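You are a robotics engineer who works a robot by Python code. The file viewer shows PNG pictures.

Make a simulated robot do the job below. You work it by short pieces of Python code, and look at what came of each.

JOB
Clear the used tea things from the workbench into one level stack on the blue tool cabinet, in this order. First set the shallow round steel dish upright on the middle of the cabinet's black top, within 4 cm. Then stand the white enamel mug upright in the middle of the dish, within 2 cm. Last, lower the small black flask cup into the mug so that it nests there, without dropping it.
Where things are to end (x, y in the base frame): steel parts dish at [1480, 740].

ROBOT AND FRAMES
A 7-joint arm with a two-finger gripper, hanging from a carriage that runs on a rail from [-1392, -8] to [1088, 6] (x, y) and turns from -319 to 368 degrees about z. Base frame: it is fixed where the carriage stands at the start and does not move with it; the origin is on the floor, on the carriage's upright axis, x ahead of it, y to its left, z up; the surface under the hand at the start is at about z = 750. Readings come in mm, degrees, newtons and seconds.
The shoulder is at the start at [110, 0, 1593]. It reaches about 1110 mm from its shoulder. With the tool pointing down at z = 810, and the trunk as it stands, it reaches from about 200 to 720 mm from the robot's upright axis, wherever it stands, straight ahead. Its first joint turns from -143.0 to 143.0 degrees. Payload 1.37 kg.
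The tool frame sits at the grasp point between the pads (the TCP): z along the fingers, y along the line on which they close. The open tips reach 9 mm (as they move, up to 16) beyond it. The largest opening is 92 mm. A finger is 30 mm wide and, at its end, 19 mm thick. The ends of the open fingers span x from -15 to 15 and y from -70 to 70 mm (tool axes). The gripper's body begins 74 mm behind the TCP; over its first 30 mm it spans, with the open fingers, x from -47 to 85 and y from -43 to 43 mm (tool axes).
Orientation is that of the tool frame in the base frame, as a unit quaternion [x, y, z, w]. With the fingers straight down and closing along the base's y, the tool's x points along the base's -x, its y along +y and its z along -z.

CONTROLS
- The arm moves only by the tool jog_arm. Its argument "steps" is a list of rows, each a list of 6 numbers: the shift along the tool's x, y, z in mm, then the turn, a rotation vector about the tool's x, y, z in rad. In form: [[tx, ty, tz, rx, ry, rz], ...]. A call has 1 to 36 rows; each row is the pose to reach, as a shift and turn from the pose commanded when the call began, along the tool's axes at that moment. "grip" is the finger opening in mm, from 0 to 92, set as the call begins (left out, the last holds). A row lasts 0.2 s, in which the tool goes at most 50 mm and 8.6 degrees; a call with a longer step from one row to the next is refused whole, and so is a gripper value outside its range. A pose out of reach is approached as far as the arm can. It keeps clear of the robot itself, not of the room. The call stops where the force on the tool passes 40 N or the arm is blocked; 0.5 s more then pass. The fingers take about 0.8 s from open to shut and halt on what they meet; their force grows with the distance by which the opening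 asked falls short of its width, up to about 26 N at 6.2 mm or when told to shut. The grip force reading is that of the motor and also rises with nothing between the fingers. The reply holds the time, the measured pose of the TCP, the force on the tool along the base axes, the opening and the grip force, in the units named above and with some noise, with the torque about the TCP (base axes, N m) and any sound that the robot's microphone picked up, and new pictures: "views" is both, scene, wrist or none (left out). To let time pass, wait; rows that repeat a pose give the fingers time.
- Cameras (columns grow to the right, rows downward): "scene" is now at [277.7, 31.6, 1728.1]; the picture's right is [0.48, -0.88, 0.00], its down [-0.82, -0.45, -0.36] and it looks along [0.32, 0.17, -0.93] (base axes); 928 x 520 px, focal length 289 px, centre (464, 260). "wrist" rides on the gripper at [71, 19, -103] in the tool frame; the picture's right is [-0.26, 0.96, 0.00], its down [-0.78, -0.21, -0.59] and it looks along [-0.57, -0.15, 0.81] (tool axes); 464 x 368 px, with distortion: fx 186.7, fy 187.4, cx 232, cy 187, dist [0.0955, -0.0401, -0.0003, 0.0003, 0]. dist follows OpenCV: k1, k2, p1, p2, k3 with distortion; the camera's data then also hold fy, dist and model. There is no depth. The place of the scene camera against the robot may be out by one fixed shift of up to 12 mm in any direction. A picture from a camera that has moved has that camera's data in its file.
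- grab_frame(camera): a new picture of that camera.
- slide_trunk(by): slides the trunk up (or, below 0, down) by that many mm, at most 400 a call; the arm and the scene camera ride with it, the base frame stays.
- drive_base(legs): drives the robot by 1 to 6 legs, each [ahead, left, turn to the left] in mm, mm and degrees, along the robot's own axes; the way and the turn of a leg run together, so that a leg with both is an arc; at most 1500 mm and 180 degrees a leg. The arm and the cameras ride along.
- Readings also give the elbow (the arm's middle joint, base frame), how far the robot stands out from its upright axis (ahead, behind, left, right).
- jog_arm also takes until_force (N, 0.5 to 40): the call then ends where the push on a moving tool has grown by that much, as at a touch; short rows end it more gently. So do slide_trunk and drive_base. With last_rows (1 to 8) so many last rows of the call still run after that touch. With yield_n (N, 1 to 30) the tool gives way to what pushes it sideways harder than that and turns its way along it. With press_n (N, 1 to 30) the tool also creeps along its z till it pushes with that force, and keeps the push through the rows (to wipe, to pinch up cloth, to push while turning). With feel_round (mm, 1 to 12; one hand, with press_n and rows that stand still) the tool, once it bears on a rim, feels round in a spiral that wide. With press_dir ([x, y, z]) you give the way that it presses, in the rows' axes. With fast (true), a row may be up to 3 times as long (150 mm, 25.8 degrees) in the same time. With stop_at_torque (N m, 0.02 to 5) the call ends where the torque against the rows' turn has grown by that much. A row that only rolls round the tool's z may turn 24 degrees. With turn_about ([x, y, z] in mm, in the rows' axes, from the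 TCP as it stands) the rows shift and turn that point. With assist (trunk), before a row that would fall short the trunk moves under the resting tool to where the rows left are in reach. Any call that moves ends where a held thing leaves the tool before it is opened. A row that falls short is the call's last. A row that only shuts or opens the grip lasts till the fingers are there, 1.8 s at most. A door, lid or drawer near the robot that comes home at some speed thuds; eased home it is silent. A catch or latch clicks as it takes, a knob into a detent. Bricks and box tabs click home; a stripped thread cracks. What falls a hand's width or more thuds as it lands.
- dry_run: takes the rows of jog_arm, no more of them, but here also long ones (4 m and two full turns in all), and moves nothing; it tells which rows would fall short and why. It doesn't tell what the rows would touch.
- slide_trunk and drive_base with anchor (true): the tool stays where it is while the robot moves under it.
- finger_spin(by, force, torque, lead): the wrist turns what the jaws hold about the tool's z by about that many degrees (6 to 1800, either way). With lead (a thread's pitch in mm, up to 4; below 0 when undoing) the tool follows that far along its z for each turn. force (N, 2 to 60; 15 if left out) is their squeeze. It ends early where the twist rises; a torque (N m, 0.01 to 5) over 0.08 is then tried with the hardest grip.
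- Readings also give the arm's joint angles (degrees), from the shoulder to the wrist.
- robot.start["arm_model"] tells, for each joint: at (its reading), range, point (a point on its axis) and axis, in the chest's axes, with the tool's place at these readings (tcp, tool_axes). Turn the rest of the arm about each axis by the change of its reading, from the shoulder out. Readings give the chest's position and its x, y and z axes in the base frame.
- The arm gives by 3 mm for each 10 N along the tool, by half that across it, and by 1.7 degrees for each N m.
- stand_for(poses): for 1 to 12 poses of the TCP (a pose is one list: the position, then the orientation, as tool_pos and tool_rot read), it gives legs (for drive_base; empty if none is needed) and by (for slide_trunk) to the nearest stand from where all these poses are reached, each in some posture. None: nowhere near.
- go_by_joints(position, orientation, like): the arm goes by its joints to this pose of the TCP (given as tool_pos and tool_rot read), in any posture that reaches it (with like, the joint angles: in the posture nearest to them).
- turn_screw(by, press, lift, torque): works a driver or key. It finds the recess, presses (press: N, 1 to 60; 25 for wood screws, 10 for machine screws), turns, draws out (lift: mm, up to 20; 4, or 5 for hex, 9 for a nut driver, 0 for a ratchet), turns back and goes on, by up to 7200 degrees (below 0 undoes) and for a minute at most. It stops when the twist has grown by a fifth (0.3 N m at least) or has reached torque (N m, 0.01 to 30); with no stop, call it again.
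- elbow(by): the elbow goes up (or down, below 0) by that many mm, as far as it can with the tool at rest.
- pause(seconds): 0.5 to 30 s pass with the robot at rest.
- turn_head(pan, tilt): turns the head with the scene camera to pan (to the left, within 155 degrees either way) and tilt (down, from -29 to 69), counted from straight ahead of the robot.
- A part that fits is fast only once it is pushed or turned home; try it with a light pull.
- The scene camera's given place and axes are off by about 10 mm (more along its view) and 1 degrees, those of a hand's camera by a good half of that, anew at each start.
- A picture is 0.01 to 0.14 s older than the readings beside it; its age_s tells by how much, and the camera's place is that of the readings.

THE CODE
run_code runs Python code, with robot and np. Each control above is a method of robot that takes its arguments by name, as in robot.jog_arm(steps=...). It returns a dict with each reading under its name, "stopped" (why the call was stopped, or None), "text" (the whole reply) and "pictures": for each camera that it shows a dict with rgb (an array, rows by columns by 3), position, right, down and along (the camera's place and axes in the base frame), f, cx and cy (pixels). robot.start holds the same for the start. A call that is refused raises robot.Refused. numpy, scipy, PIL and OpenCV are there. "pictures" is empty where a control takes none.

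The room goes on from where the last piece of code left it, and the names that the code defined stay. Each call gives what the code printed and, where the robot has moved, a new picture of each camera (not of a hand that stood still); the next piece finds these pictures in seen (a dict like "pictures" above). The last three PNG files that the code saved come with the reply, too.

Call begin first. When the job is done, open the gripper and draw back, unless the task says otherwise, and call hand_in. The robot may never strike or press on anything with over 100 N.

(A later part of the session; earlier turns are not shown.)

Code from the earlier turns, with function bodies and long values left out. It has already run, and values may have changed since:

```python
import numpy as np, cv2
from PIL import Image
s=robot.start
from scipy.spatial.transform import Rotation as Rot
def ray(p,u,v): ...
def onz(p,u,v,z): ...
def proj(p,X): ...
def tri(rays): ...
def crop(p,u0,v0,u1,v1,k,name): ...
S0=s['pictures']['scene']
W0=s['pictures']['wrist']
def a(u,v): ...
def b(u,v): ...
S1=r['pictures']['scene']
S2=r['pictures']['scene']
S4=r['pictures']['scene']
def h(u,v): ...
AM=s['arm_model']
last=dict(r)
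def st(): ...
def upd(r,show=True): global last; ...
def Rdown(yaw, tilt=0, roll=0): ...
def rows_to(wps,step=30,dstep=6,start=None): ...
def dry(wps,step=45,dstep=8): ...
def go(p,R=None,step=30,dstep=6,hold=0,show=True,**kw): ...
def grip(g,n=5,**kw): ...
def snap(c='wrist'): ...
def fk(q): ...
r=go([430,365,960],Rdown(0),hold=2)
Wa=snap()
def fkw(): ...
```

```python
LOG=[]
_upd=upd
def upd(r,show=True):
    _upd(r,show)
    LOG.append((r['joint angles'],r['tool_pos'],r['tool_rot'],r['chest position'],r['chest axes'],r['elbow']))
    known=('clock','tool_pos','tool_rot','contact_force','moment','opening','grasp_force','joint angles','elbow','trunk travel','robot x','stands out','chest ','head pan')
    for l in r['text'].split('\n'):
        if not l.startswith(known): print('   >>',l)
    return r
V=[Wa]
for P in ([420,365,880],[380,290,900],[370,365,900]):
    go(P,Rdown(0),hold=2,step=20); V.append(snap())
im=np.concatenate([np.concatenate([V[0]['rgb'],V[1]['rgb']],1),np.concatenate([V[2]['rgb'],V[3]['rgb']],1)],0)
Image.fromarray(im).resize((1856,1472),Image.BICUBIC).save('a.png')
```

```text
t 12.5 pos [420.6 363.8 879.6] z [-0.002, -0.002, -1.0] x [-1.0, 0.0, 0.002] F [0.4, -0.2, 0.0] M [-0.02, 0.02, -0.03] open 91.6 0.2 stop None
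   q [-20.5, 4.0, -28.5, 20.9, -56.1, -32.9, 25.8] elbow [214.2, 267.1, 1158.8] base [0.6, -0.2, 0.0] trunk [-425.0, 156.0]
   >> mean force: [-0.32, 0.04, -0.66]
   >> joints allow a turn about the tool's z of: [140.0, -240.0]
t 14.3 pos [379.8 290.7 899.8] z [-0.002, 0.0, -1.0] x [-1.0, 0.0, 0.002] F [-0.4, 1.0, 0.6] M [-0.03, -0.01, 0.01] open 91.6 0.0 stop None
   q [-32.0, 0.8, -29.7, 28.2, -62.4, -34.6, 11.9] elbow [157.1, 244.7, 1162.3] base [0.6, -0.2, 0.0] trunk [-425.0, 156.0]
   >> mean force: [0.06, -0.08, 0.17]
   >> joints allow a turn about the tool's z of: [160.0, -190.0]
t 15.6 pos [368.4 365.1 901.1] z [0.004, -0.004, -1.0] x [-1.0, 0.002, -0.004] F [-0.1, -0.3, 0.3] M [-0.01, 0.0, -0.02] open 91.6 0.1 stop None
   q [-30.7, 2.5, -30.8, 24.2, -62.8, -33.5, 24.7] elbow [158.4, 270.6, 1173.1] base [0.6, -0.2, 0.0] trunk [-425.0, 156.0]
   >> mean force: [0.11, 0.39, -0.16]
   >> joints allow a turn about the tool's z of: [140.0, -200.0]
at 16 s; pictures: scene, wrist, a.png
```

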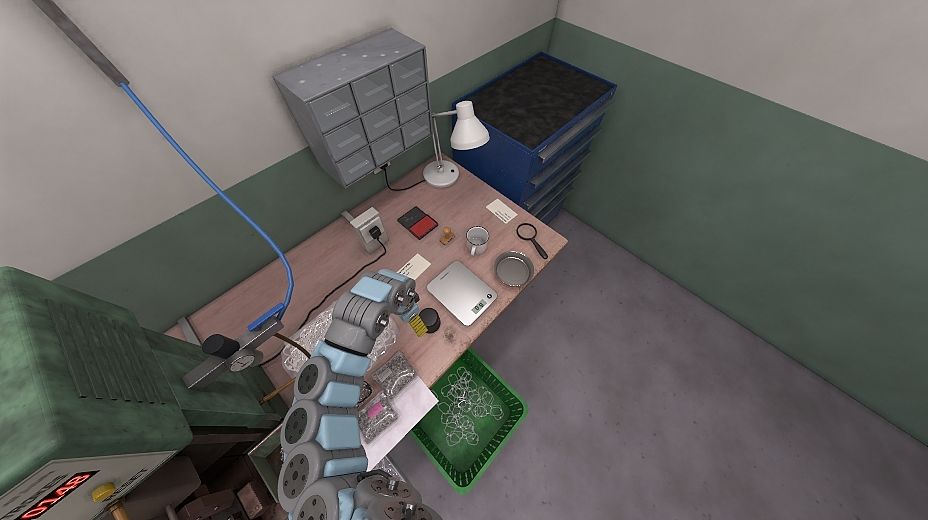

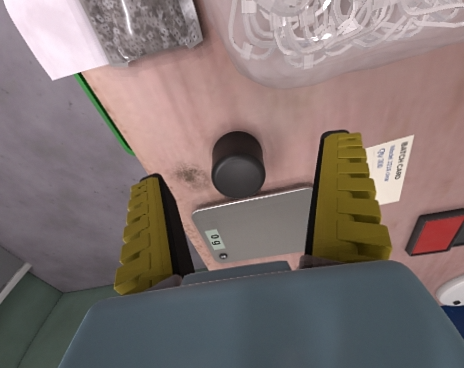

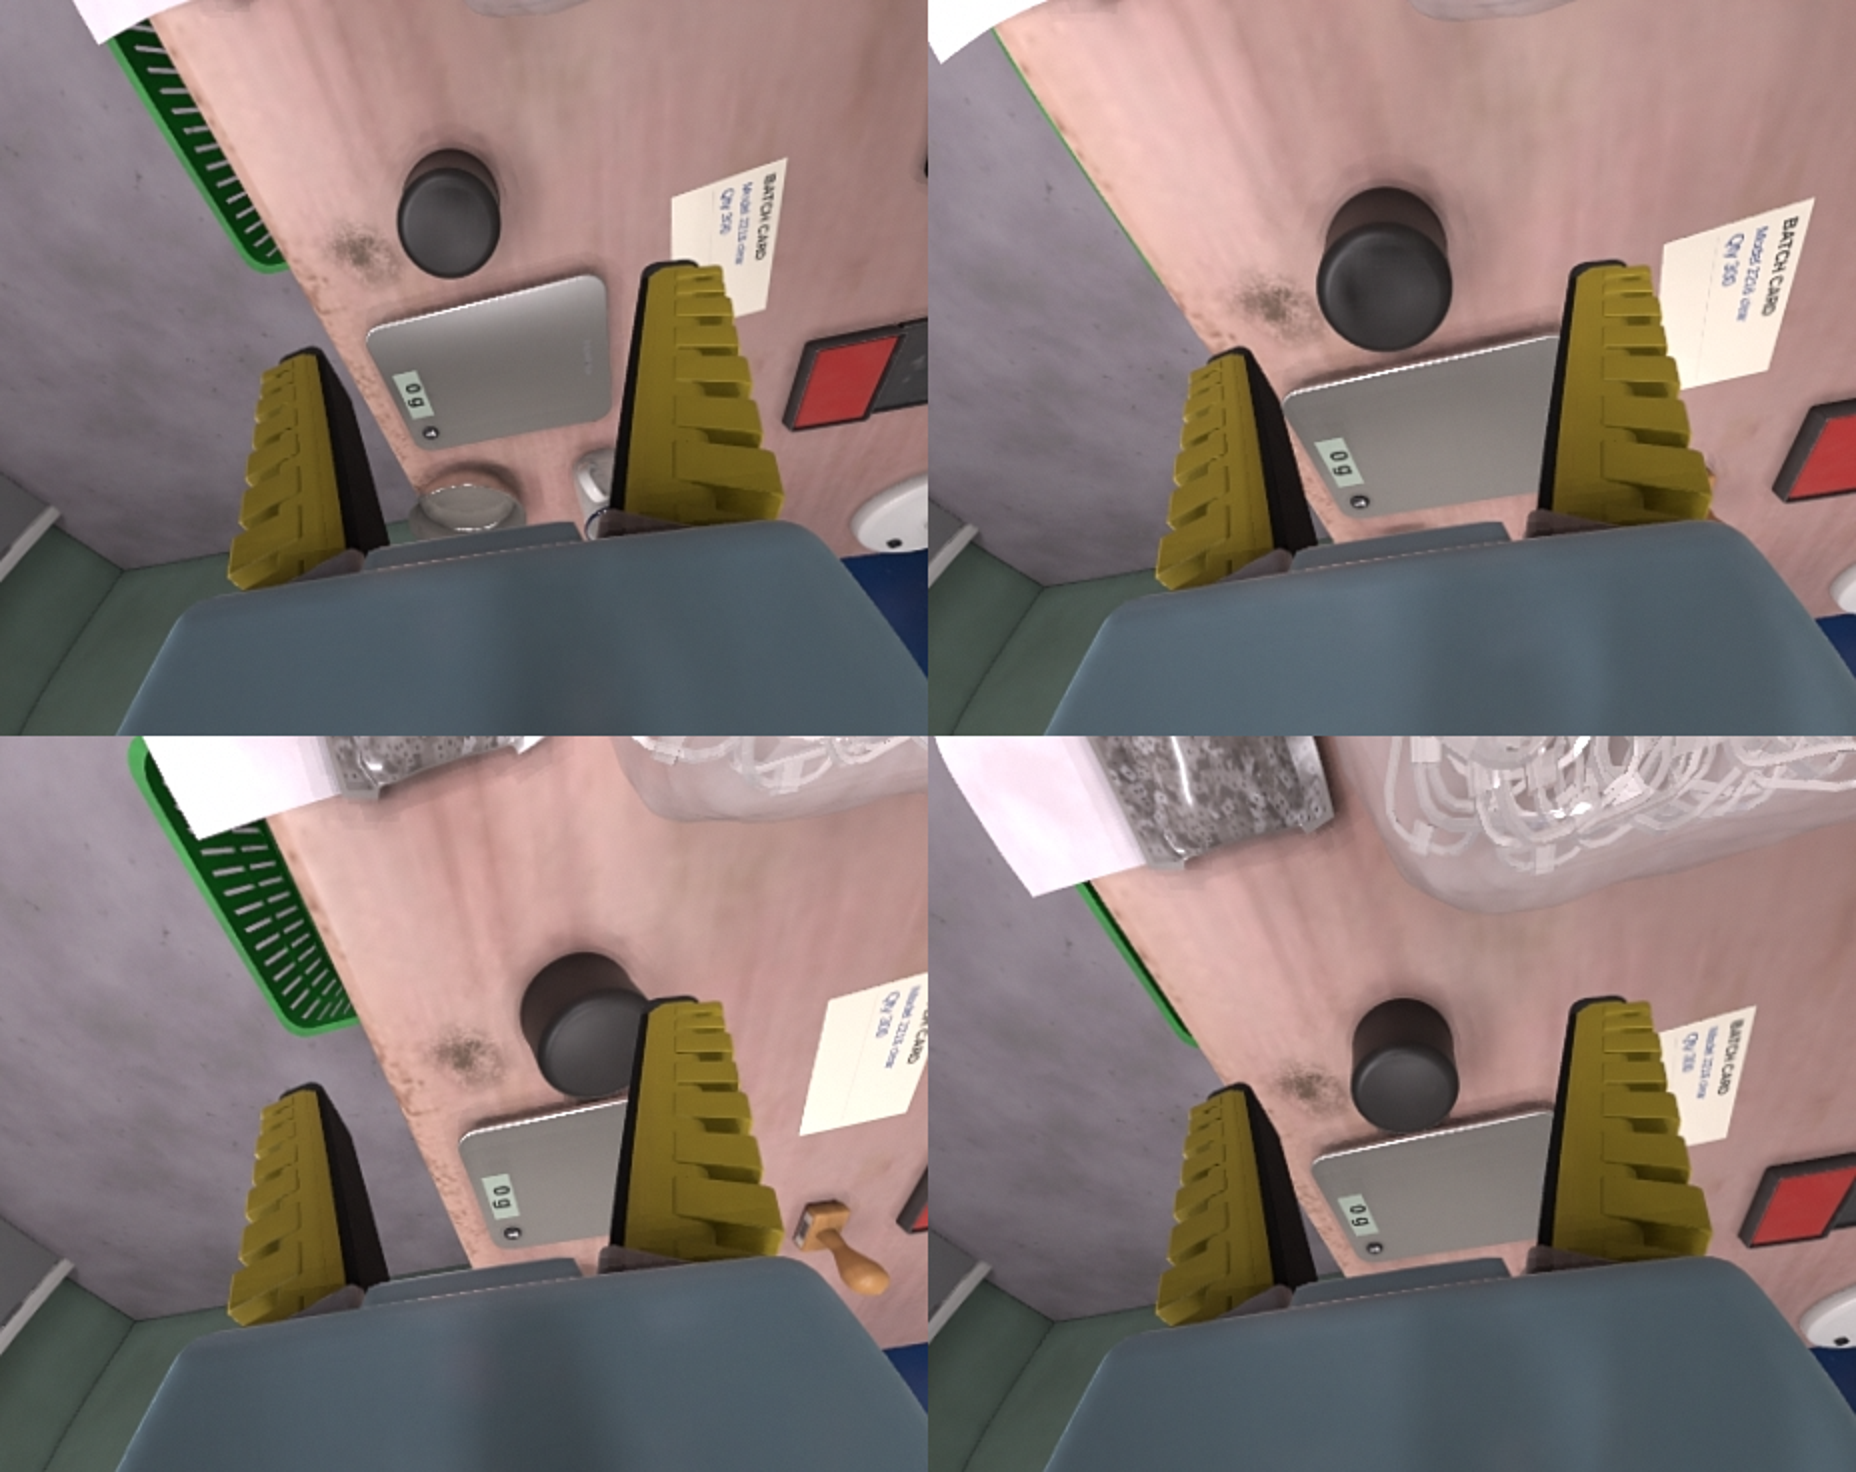

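```python
from scipy.optimize import least_squares
from scipy import ndimage as ndi
def darkcontour(p,seed,thr=None,rad=50,n=48):
    g=p['rgb'].astype(float)[...,0]
    pts=[]
    for a_ in np.linspace(0,2*np.pi,n,endpoint=False):
        rr=np.arange(5,rad,0.25)
        u=seed[0]+rr*np.cos(a_);v=seed[1]+rr*np.sin(a_)
        val=ndi.map_coordinates(g,[v,u],order=1)
        i=np.argmax(val>112)
        if val[i]<=112: continue
        d=np.gradient(val);j=max(i-8,0)+np.argmax(d[max(i-8,0):i+4])
        pts.append((u[j],v[j]))
    return np.array(pts)
th=np.linspace(0,2*np.pi,90,endpoint=False)
def circ(x,y,z,r): return np.stack([x+r*np.cos(th),y+r*np.sin(th),z+0*th],1)
def hull_res(p,P3,pts):
    hh=cv2.convexHull(proj(p,P3).astype(np.float32))
    return [cv2.pointPolygonTest(hh,(float(u),float(v)),True) for u,v in pts]
obs=[(V[0],darkcontour(V[0],(224,107))),(V[1],darkcontour(V[1],(228,135))),(V[3],darkcontour(V[3],(238,164))),(W0,darkcontour(W0,(154,144),rad=35))]
c2=darkcontour(V[2],(292,145));obs.append((V[2],c2[c2[:,0]<305]))
def f(x):
    P=np.vstack([circ(x[0],x[1],x[2],x[3]),circ(x[0],x[1],x[4],x[5])])
    return np.concatenate([hull_res(p,P,c) for p,c in obs])
o=least_squares(f,[420,365,750,36,810,32],loss='soft_l1',f_scale=0.5,diff_step=1e-3)
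print(o.x,np.median(abs(o.fun)))
def hh(u,v,i): return ((u-928*(i%2)+.5)/2-.5,(v-736*(i//2)+.5)/2-.5)
print(tri([ray(V[0],*hh(787,158,0)),ray(V[1],*hh(1814,198,1)),ray(V[3],*hh(1756,1006,3)),ray(W0,*b(777,386))]))
print(tri([ray(V[0],*hh(671,198,0)),ray(V[1],*hh(1664,244,1)),ray(V[2],*hh(830,1000,2)),ray(W0,*b(688,416))]))
print(tri([ray(V[0],*hh(431,433,0)),ray(V[1],*hh(1359,502,1)),ray(V[2],*hh(513,1233,2)),ray(V[3],*hh(1375,1248,3))]))
print('edge',[onz(V[0],*hh(*q,0),750) for q in [(150,20),(300,290),(400,450)]])
print('paper',onz(V[3],*hh(1034,895,3),752),onz(V[3],*hh(1333,820,3),755),onz(V[3],*hh(1490,912,3),755))
print('scale',onz(V[0],*hh(367,328,0),768),onz(V[0],*hh(603,275,0),768))
```

```text
[421.8 358.  750.3  37.3 810.8  33.1] 0.45247613438951606
(array([458.1, 596.5, 745.8]), [0.9, 0.4, 1.8, 1.9])
(array([463.4, 522.4, 744.7]), [0.7, 0.9, 1.6, 2.2])
(array([634.1, 272.8, 767.5]), [0.7, 0.3, 0.5, 0.9])
edge [array([278.7, 212.8, 750. ]), array([453.6, 210.5, 750. ]), array([668.3, 221.6, 750. ])]
paper [275.9 178.5 752. ] [286.8 354.3 755. ] [349.3 427.8 755. ]
scale [494.8 259.  768. ] [500.2 464.1 768. ]
at 16 s; pictures: none, as the robot has not moved
```

```python
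go([400,330,980],Rdown(0),hold=1)
r=upd(robot.drive_base(legs=[[330,0,0]]))
S5=r['pictures']['scene']
M=[snap()]
r=upd(robot.turn_head(pan=65,tilt=55)); S6=r['pictures']['scene']
Image.fromarray(S6['rgb']).resize((1856,1040),Image.BICUBIC).save('a.png')
```

```text
t 16.9 pos [398.8 329.5 979.9] z [0.004, 0.004, -1.0] x [-1.0, 0.0, -0.004] F [0.3, -0.4, -0.4] M [0.01, -0.01, 0.02] open 91.6 0.1 stop None
   q [-36.1, 4.6, -31.0, 28.6, -69.5, -37.9, 12.8] elbow [177.1, 278.6, 1210.0] base [0.6, -0.2, 0.0] trunk [-425.0, 156.0]
   >> joints allow a turn about the tool's z of: [160.0, -180.0]
t 19.2 pos [720.3 333.3 980.2] z [0.006, 0.004, -1.0] x [-1.0, -0.004, -0.006] F [0.2, -0.4, 0.0] M [0.01, 0.01, -0.04] open 91.6 0.1 stop None
   q [-36.1, 4.7, -30.9, 28.6, -69.5, -37.9, 12.8] elbow [501.6, 280.3, 1211.1] base [319.5, 0.6, 0.1] trunk [-425.0, 156.0]
t 20.4 pos [721.6 333.3 980.8] z [0.006, 0.004, -1.0] x [-1.0, -0.004, -0.006] F [-0.7, -0.2, 0.7] M [0.01, -0.01, -0.03] open 91.6 0.0 stop None
   q [-36.1, 4.7, -30.9, 28.6, -69.5, -37.9, 12.8] elbow [499.2, 280.8, 1211.9] base [323.2, 2.1, 0.4] trunk [-425.0, 156.0]
at 20 s; pictures: scene, wrist, a.png
```

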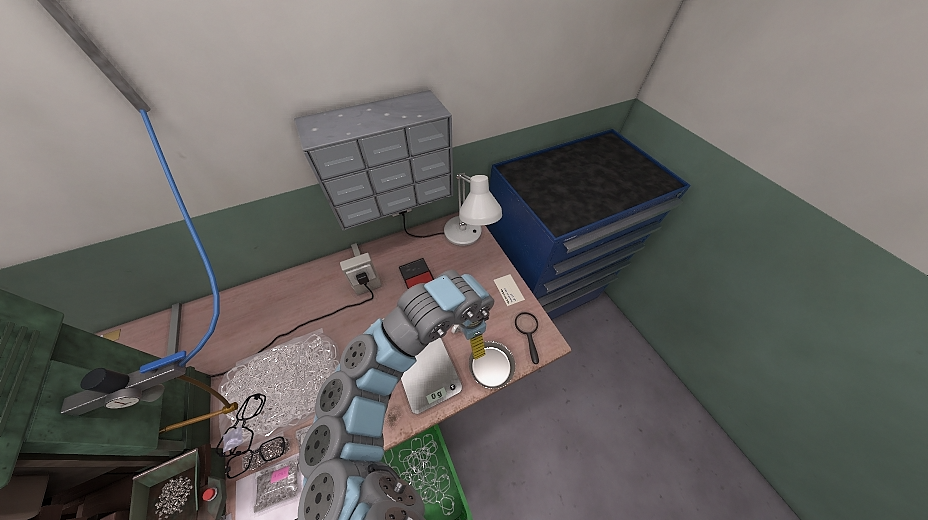

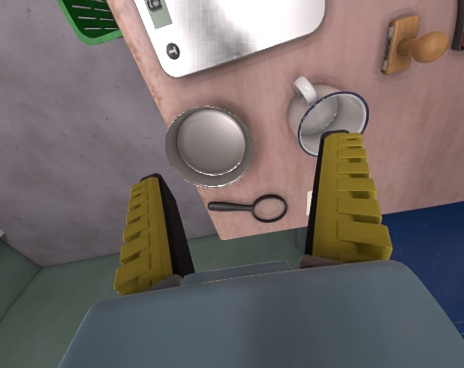

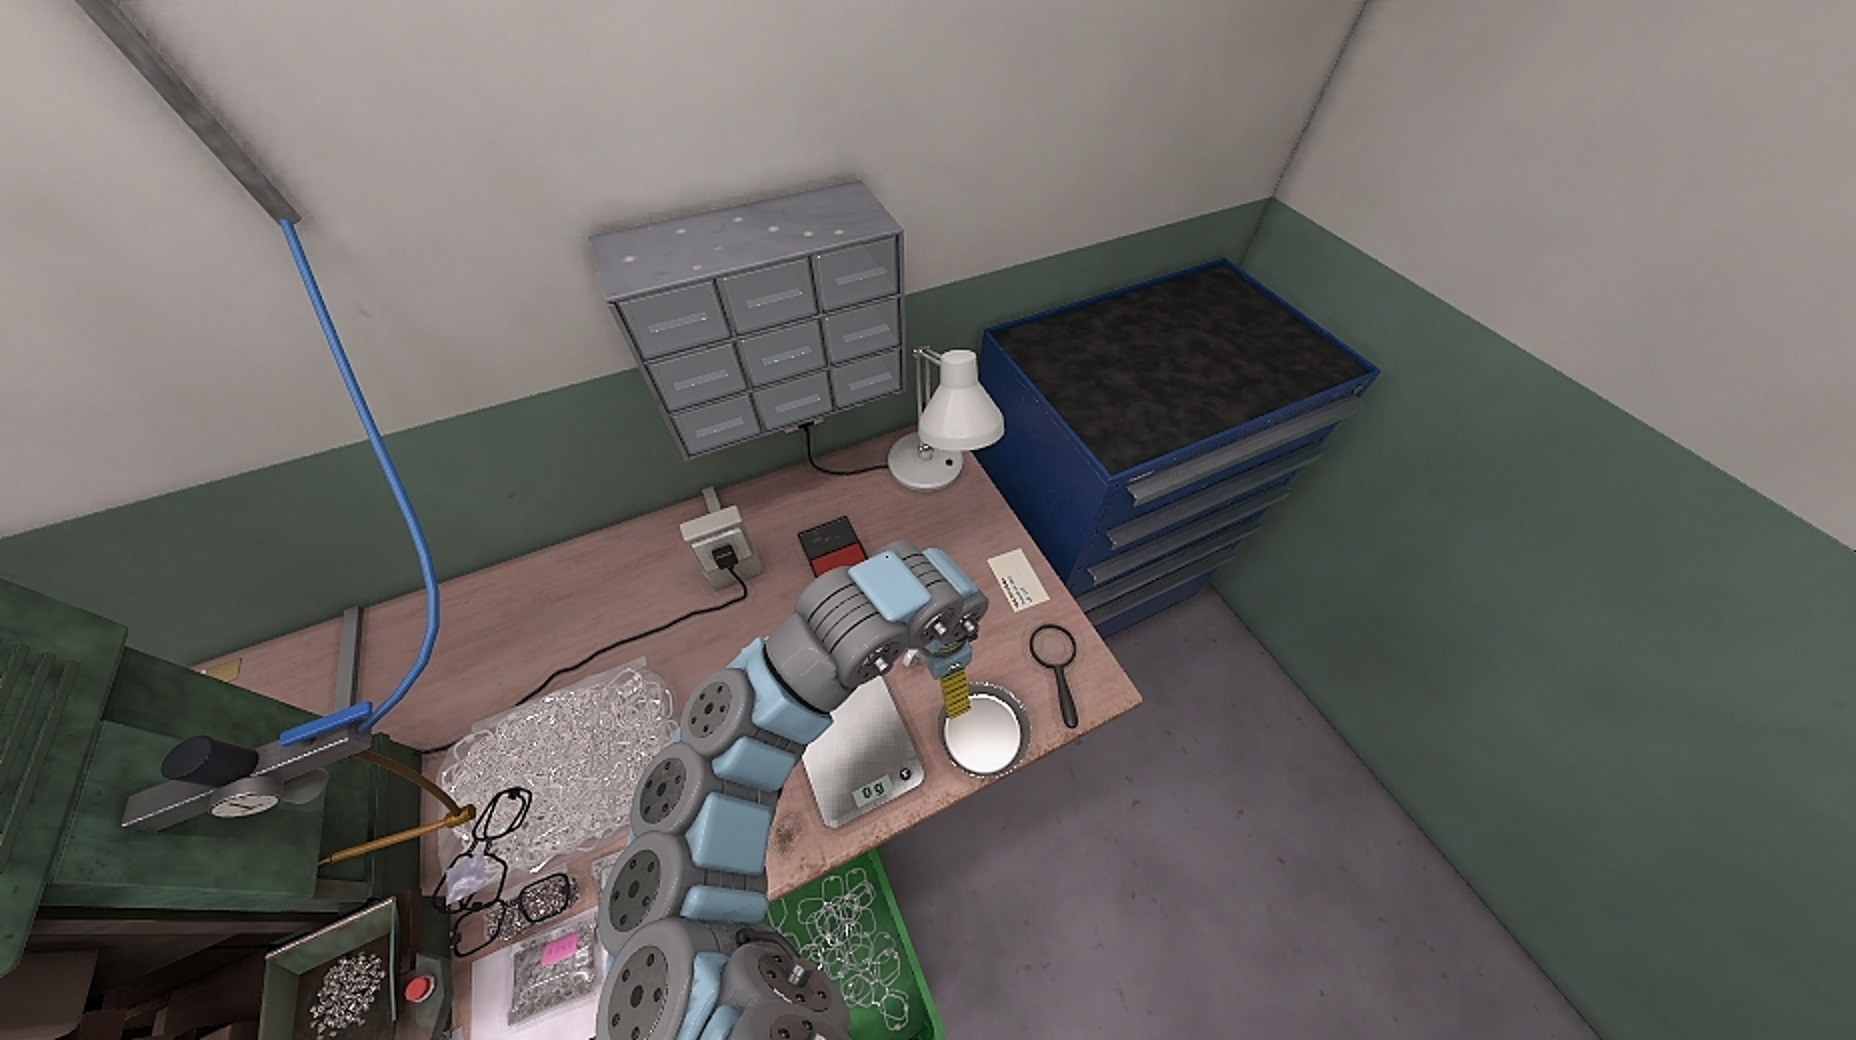

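```python
print('lamp top',tri([ray(S1,*h(833,515)),ray(S2,*h(1408,577)),ray(S0,368,39),ray(S6,*h(958,356))]))
print('lamp shade',tri([ray(S1,*h(850,572)),ray(S2,*h(1383,645)),ray(S0,385,79),ray(S6,*h(962,424))]))
for P in ([680,440,920],[750,440,900],[800,400,910],[800,290,880],[720,290,870]):
    go(P,Rdown(0),hold=2,step=20); M.append(snap())
def mosaic(L,name,k=2,cols=2):
    ims=[p['rgb'] if isinstance(p,dict) else p for p in L]
    while len(ims)%cols: ims.append(ims[0]*0)
    im=np.concatenate([np.concatenate(ims[i:i+cols],1) for i in range(0,len(ims),cols)],0)
    Image.fromarray(im).resize((int(im.shape[1]*k),int(im.shape[0]*k)),Image.BICUBIC).save(name)
mosaic(M[:4],'a.png');mosaic(M[4:],'b.png')
```

```text
lamp top (array([ 902.1,  680.2, 1197.9]), [6.4, 11.1, 7.0, 1.6])
lamp shade (array([ 893.5,  643.3, 1095.8]), [2.9, 10.9, 9.1, 2.4])
t 22.3 pos [680.1 439.4 920.1] z [-0.002, -0.004, -1.0] x [-1.0, -0.004, 0.002] F [-0.8, -0.4, -0.4] M [-0.01, 0.01, -0.02] open 91.6 0.1 stop None
   q [-29.7, 5.5, -30.5, 20.2, -59.1, -34.1, 37.8] elbow [501.5, 302.1, 1186.7] base [323.2, 2.1, 0.4] trunk [-425.0, 156.0]
   >> mean force: [-0.03, 0.47, -0.72]
   >> joints allow a turn about the tool's z of: [130.0, -220.0]
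t 24.1 pos [750.9 438.3 898.2] z [-0.002, 0.0, -1.0] x [-1.0, 0.006, 0.002] F [-0.4, -0.1, -0.3] M [0.0, -0.02, -0.02] open 91.6 0.0 stop None
   q [-19.5, 7.9, -27.6, 16.3, -49.3, -32.9, 40.3] elbow [578.4, 294.8, 1177.7] base [323.2, 2.1, 0.4] trunk [-425.0, 156.0]
   >> mean force: [-0.02, 0.23, -0.01]
   >> joints allow a turn about the tool's z of: [130.0, -210.0]
t 25.8 pos [799.9 401.1 911.8] z [-0.0, 0.004, -1.0] x [-1.0, -0.002, -0.0] F [-0.4, 0.7, -0.5] M [0.02, -0.02, -0.02] open 91.6 0.0 stop None
   q [-16.5, 8.3, -26.1, 17.5, -47.0, -33.9, 32.7] elbow [609.2, 277.4, 1178.0] base [323.2, 2.1, 0.4] trunk [-425.0, 156.0]
   >> mean force: [0.45, -0.09, 0.02]
   >> joints allow a turn about the tool's z of: [130.0, -200.0]
t 27.4 pos [799.  289.2 879.8] z [0.002, 0.0, -1.0] x [-1.0, -0.002, -0.002] F [-0.2, 0.4, 0.4] M [0.0, -0.01, -0.01] open 91.6 0.0 stop None
   q [-18.0, 4.0, -22.9, 23.5, -46.6, -34.9, 15.2] elbow [576.5, 229.7, 1141.5] base [323.2, 2.1, 0.4] trunk [-425.0, 156.0]
   >> mean force: [0.22, -0.75, 0.14]
   >> joints allow a turn about the tool's z of: [160.0, -230.0]
t 28.8 pos [720.1 291.7 869. ] z [0.004, -0.002, -1.0] x [-1.0, -0.002, -0.004] F [-0.9, 0.0, -0.9] M [-0.01, 0.01, 0.0] open 91.6 0.1 stop None
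   q [-27.8, 0.9, -25.7, 26.5, -53.2, -34.1, 15.1] elbow [498.4, 229.5, 1138.8] base [323.2, 2.1, 0.4] trunk [-425.0, 156.0]
   >> mean force: [-0.47, 0.09, 0.24]
   >> joints allow a turn about the tool's z of: [160.0, -200.0]
at 29 s; pictures: scene, wrist, a.png, b.png
```

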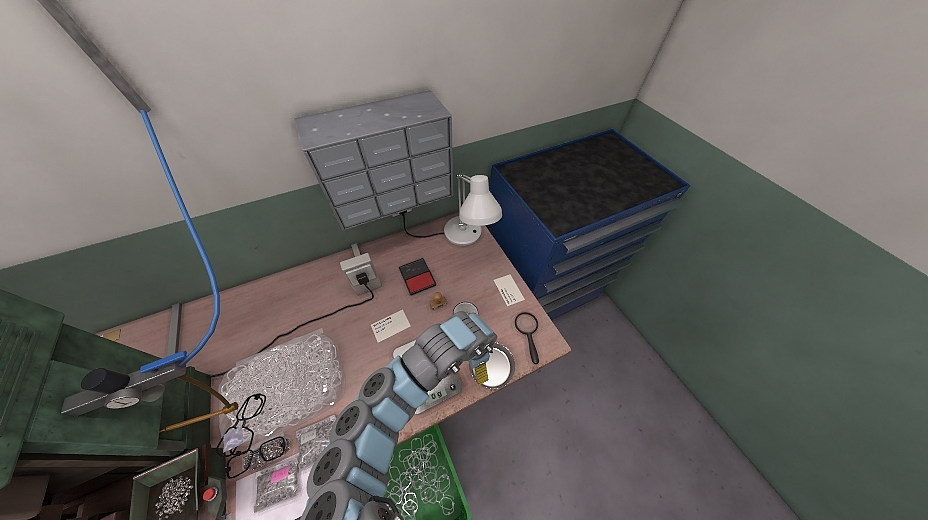

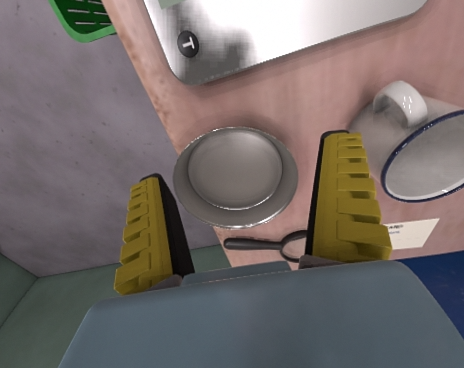

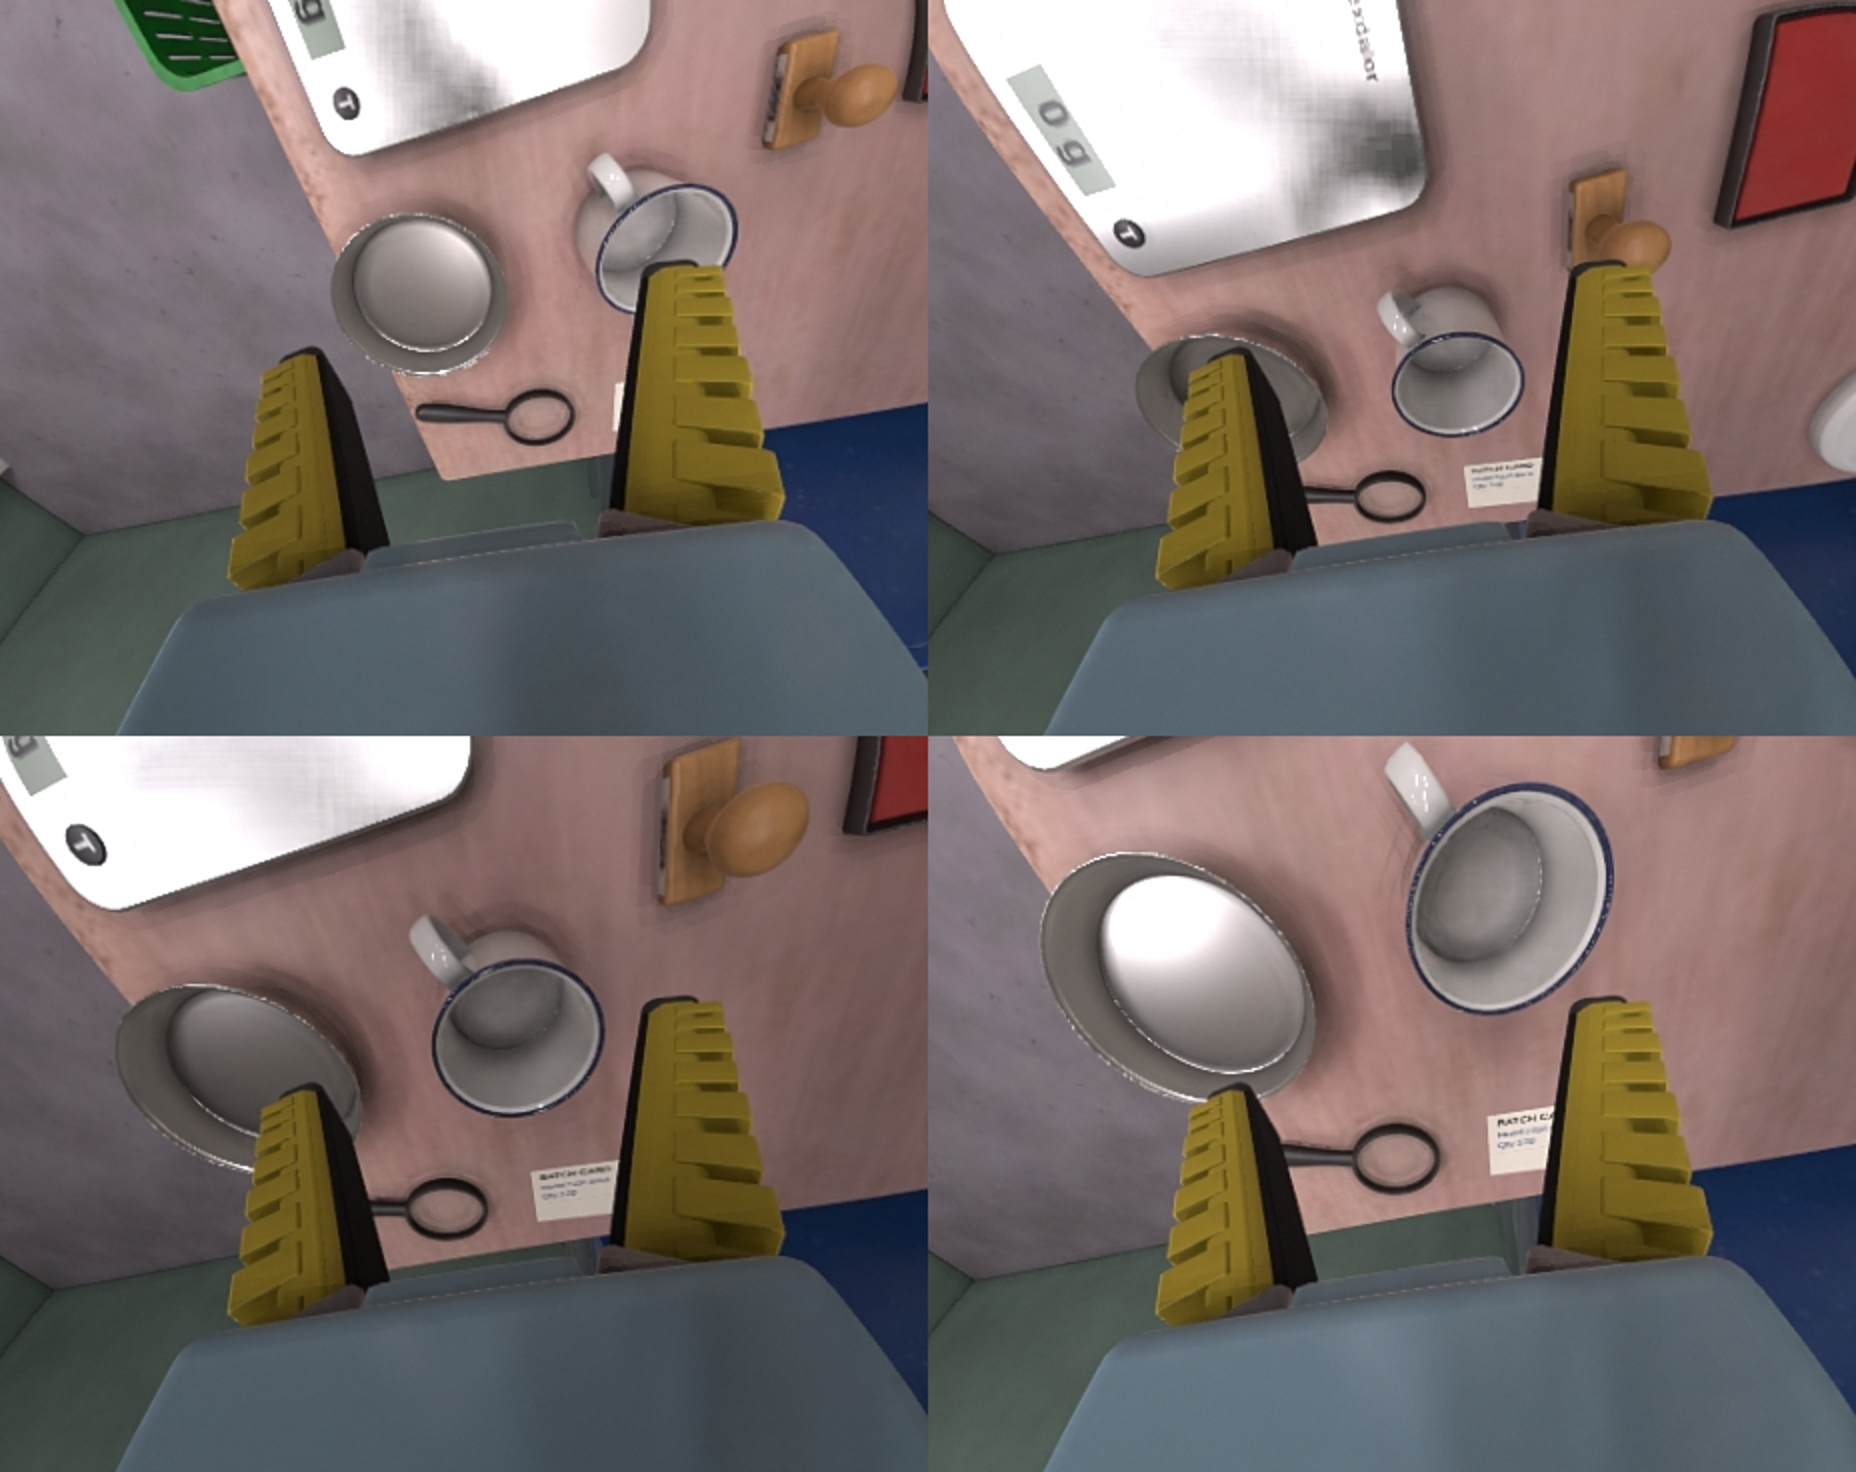

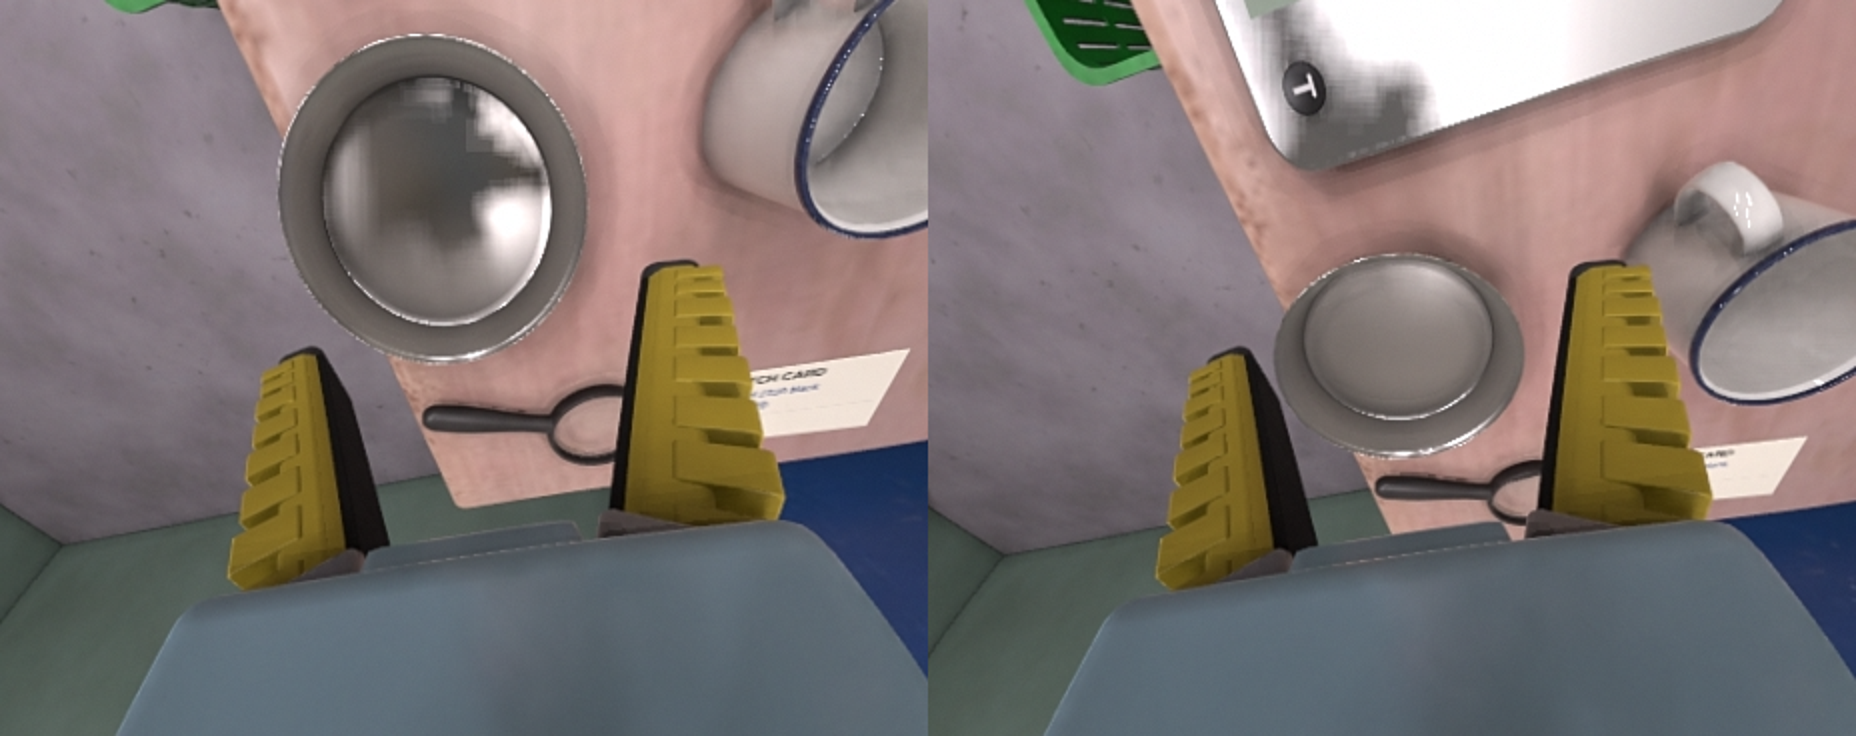

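```python
def cres(x,obs):
    out=[]
    for p,pts in obs:
        for u,v in pts:
            o,d=ray(p,u,v);X=o+d*(x[2]-o[2])/d[2]
            out.append(np.hypot(X[0]-x[0],X[1]-x[1])-x[3])
    return np.array(out)
def cfit(obs,x0,fixz=None,fixr=None):
    def g(x):
        x=x.copy()
        if fixz is not None: x[2]=fixz
        if fixr is not None: x[3]=fixr
        return x
    o=least_squares(lambda x:cres(g(x),obs),np.array(x0,float),loss='soft_l1',f_scale=1.)
    return g(o.x),round(float(np.sqrt(np.mean(o.fun**2))),2)
def H(i,L): return [hh(u,v,i) for u,v in L]
def bluepts(p,box):
    im=p['rgb'].astype(float);m=(im[...,2]-im[...,0]>12)&(im.sum(2)<300)
    mm=np.zeros_like(m);mm[box[1]:box[3],box[0]:box[2]]=1
    v,u=np.nonzero(m&mm);return np.stack([u,v],1)[::3]
mo=[(M[0],bluepts(M[0],(295,88,372,130))),(M[1],bluepts(M[1],(228,162,302,222))),(M[2],bluepts(M[2],(212,106,306,195))),(M[3],bluepts(M[3],(235,20,348,143))),(M[4],bluepts(M[4],(390,0,464,122))),(M[5],bluepts(M[5],(378,105,464,205)))]
print([len(o[1]) for o in mo])
print('mug rim',cfit(mo,[761,466,833,43]))
do=[(M[0],H(0,[(331,290),(508,290),(415,213),(425,375),(355,235),(483,240),(360,350)])),
(M[1],H(1,[(1136,385),(1210,335),(1328,410),(1290,356)])),
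(M[2],H(2,[(116,1050),(195,984),(300,1020),(360,1100),(160,1130),(230,1168)])),
(M[3],H(3,[(1041,940),(1130,852),(1250,900),(1315,1015),(1090,1055),(1180,1098)])),
(M[4],H(0,[(278,190),(425,34),(587,205),(440,361),(325,315),(545,90),(325,80),(545,315)])),
(M[5],H(1,[(1274,355),(1400,253),(1524,352),(1400,456)]))]
print('dish rim',cfit(do,[779,294,785,65]))
df=[(M[0],H(0,[(354,285),(491,287),(420,351),(420,220)])),
(M[3],H(3,[(1101,935),(1170,875),(1235,1073),(1150,1035),(1303,1020)])),
(M[4],H(0,[(324,200),(435,76),(551,200),(440,325)])),
(M[5],H(1,[(1305,340),(1492,338),(1400,418)]))]
print('dish floor',cfit(df,[779,294,755,55]))
mf=[(M[3],H(3,[(1541,875),(1500,810),(1462,961),(1420,925),(1520,930)])),(M[2],H(2,[(505,1049),(560,1000),(455,1015)])),(M[4],H(0,[(883,60),(850,135)])),(M[0],H(0,[(675,220),(640,260)]))]
print('mug floor',cfit(mf,[761,466,755,35]))
print('handle',tri([ray(M[0],*hh(598,160,0)),ray(M[1],*hh(1388,298,1)),ray(M[2],*hh(422,922,2)),ray(M[3],*hh(1398,750,3))]))
print('tare',tri([ray(M[0],*hh(346,103,0)),ray(M[1],*hh(1129,234,1)),ray(M[2],*hh(86,845,2)),ray(M[5],*hh(1304,88,1))]))
crop(M[3],220,0,360,150,8,'a.png')
```

```text
[0, 2, 4, 141, 187, 131]
mug rim (array([773.1, 461.7, 825.8,  42.9]), 0.91)
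dish rim (array([779.7, 279.4, 788.8,  74.6]), 1.49)
dish floor (array([781. , 279.2, 758.3,  63.3]), 0.96)
mug floor (array([771.9, 461.9, 753.1,  37. ]), 1.3)
handle (array([707.6, 428.7, 796.7]), [1.5, 0.3, 1.0, 1.6])
tare (array([637.4, 273.8, 766.4]), [0.4, 1.0, 0.4, 1.1])
at 29 s; pictures: a.png
```

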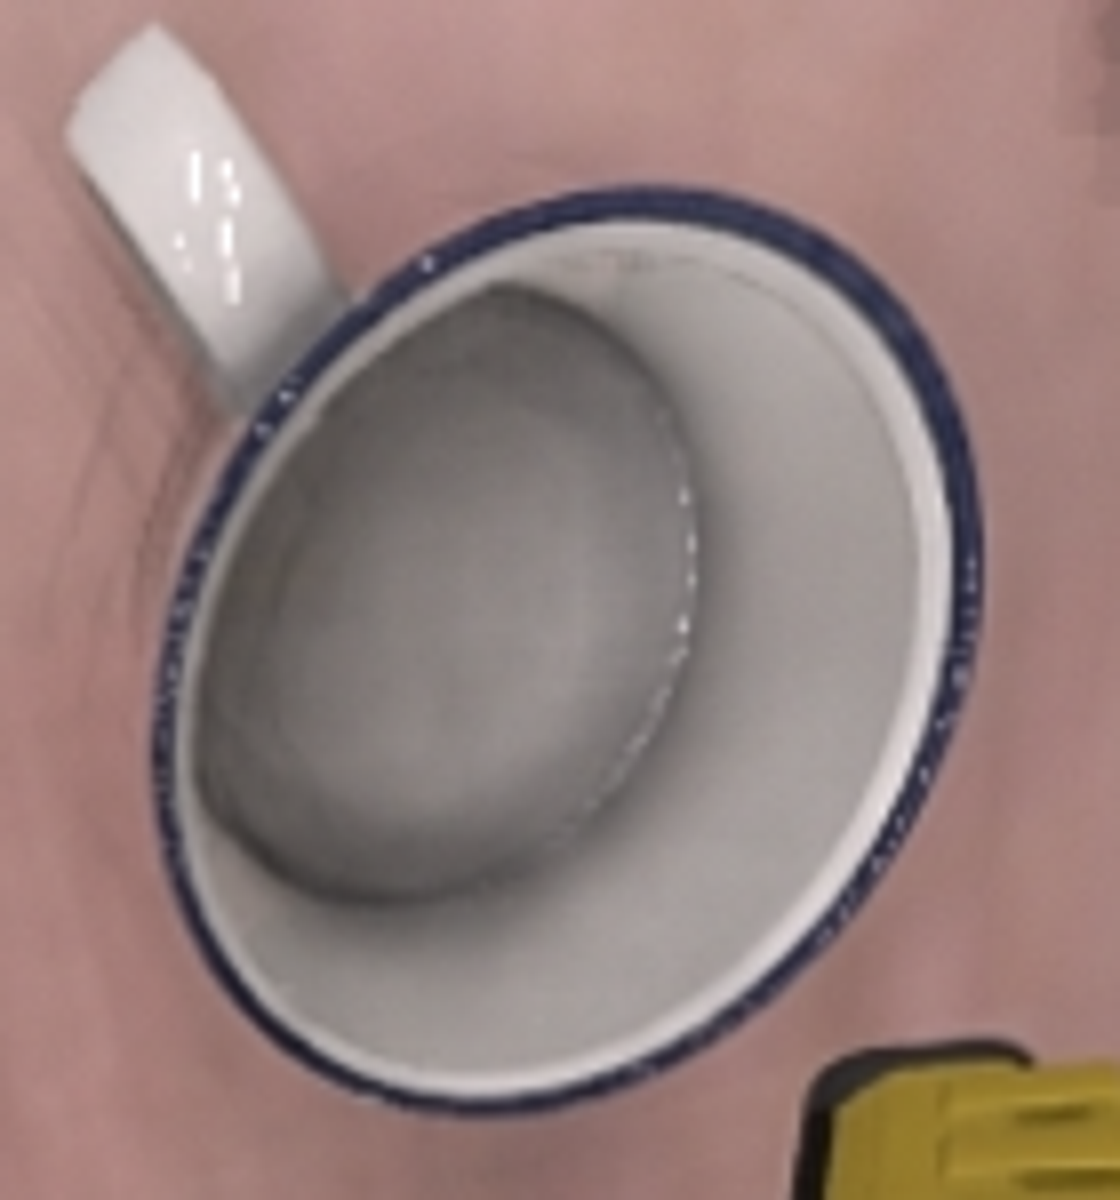

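```python
C=[]
def snap2():
    r=robot.grab_frame(camera='wrist');p=dict(r['pictures']['wrist'])
    p['tp']=np.array(r.get('tool_pos',last['tool_pos']),float);p['tR']=Rot.from_quat(r.get('tool_rot',last['tool_rot']))
    return p
print(robot.grab_frame(camera='wrist').keys())
go([740,330,920],Rdown(0),hold=1)
for P,yaw in (([760,400,920],60),([780,400,920],120),([800,420,920],170),([760,420,920],20),([750,430,920],-50),([760,430,920],-100)):
    go(P,Rdown(yaw),hold=3,step=20,dstep=8); C.append(snap2())
mosaic(C,'a.png',k=1.4,cols=3)
```

```text
dict_keys(['stopped', 'text', 'taken', 'pictures'])
t 30.5 pos [739.9 329.5 919.5] z [-0.004, 0.002, -1.0] x [-1.0, 0.006, 0.004] F [-0.5, 0.1, 0.3] M [0.03, 0.02, -0.01] open 91.6 0.1 stop None
   q [-27.0, 3.4, -28.8, 25.6, -59.8, -35.6, 17.0] elbow [524.5, 266.0, 1175.0] base [323.2, 2.1, 0.4] trunk [-425.0, 156.0]
   >> joints allow a turn about the tool's z of: [150.0, -190.0]
t 32.9 pos [759.8 400.8 920.6] z [0.003, -0.005, -1.0] x [-0.496, -0.868, 0.003] F [-0.1, 0.6, -0.3] M [-0.02, 0.01, -0.02] open 91.6 0.1 stop None
   q [-22.5, 6.6, -27.8, 20.1, -53.4, -34.8, -29.5] elbow [564.3, 286.9, 1182.1] base [323.2, 2.1, 0.4] trunk [-425.0, 156.0]
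   >> mean force: [0.14, 0.26, -0.13]
   >> joints allow a turn about the tool's z of: [200.0, -150.0]
t 35.1 pos [779.9 399.5 920.8] z [0.001, -0.003, -1.0] x [0.494, -0.87, 0.003] F [-0.2, -0.6, -0.2] M [-0.03, -0.01, 0.0] open 91.6 0.0 stop None
   q [-21.3, 7.7, -26.0, 19.5, -48.8, -35.1, -88.2] elbow [585.7, 282.6, 1179.9] base [323.2, 2.1, 0.4] trunk [-425.0, 156.0]
   >> mean force: [0.05, 0.07, 0.03]
   >> joints allow a turn about the tool's z of: [260.0, -80.0]
t 37.3 pos [800.1 420.5 918.7] z [-0.001, 0.006, -1.0] x [0.985, -0.171, -0.003] F [0.1, 0.3, 0.9] M [-0.01, 0.03, 0.03] open 91.6 0.0 stop None
   q [-13.1, 9.2, -28.7, 15.9, -49.3, -33.9, -134.2] elbow [614.5, 284.4, 1187.7] base [323.2, 2.1, 0.4] trunk [-425.0, 156.0]
   >> mean force: [0.26, -0.2, -0.14]
   >> joints allow a turn about the tool's z of: [300.0, -40.0]
t 41.7 pos [760.8 419.6 921.1] z [0.0, 0.0, -1.0] x [-0.94, -0.341, -0.0] F [0.6, 0.0, 0.2] M [0.0, -0.03, 0.0] open 91.6 0.0 stop None
   q [-21.5, 7.5, -28.4, 19.1, -53.0, -34.9, 13.5] elbow [568.9, 292.5, 1181.1] base [323.2, 2.1, 0.4] trunk [-415.0, 166.0]
   >> mean force: [-0.09, 0.24, 0.02]
   >> joints allow a turn about the tool's z of: [150.0, -180.0]
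t 44.2 pos [750.6 429.7 919.3] z [0.002, 0.004, -1.0] x [-0.648, 0.762, 0.002] F [0.3, -0.8, -0.1] M [0.01, 0.05, 0.01] open 91.6 0.0 stop None
   q [-22.1, 7.5, -28.8, 18.7, -53.4, -34.6, 85.1] elbow [564.5, 297.2, 1181.8] base [323.2, 2.1, 0.4] trunk [-415.0, 166.0]
   >> mean force: [0.27, -0.18, -0.02]
   >> joints allow a turn about the tool's z of: [80.0, -260.0]
t 46.3 pos [757.9 428.8 920. ] z [-0.008, -0.006, -1.0] x [0.179, 0.984, -0.008] F [-0.3, 0.3, 0.1] M [0.01, -0.01, 0.01] open 91.6 0.1 stop None
   q [-20.8, 8.1, -28.3, 18.1, -51.5, -34.8, 136.6] elbow [577.7, 293.9, 1184.7] base [323.2, 2.1, 0.4] trunk [-415.0, 166.0]
   >> mean force: [-0.19, 0.26, -0.39]
   >> joints allow a turn about the tool's z of: [30.0, -310.0]
at 46 s; pictures: scene, wrist, a.png
```

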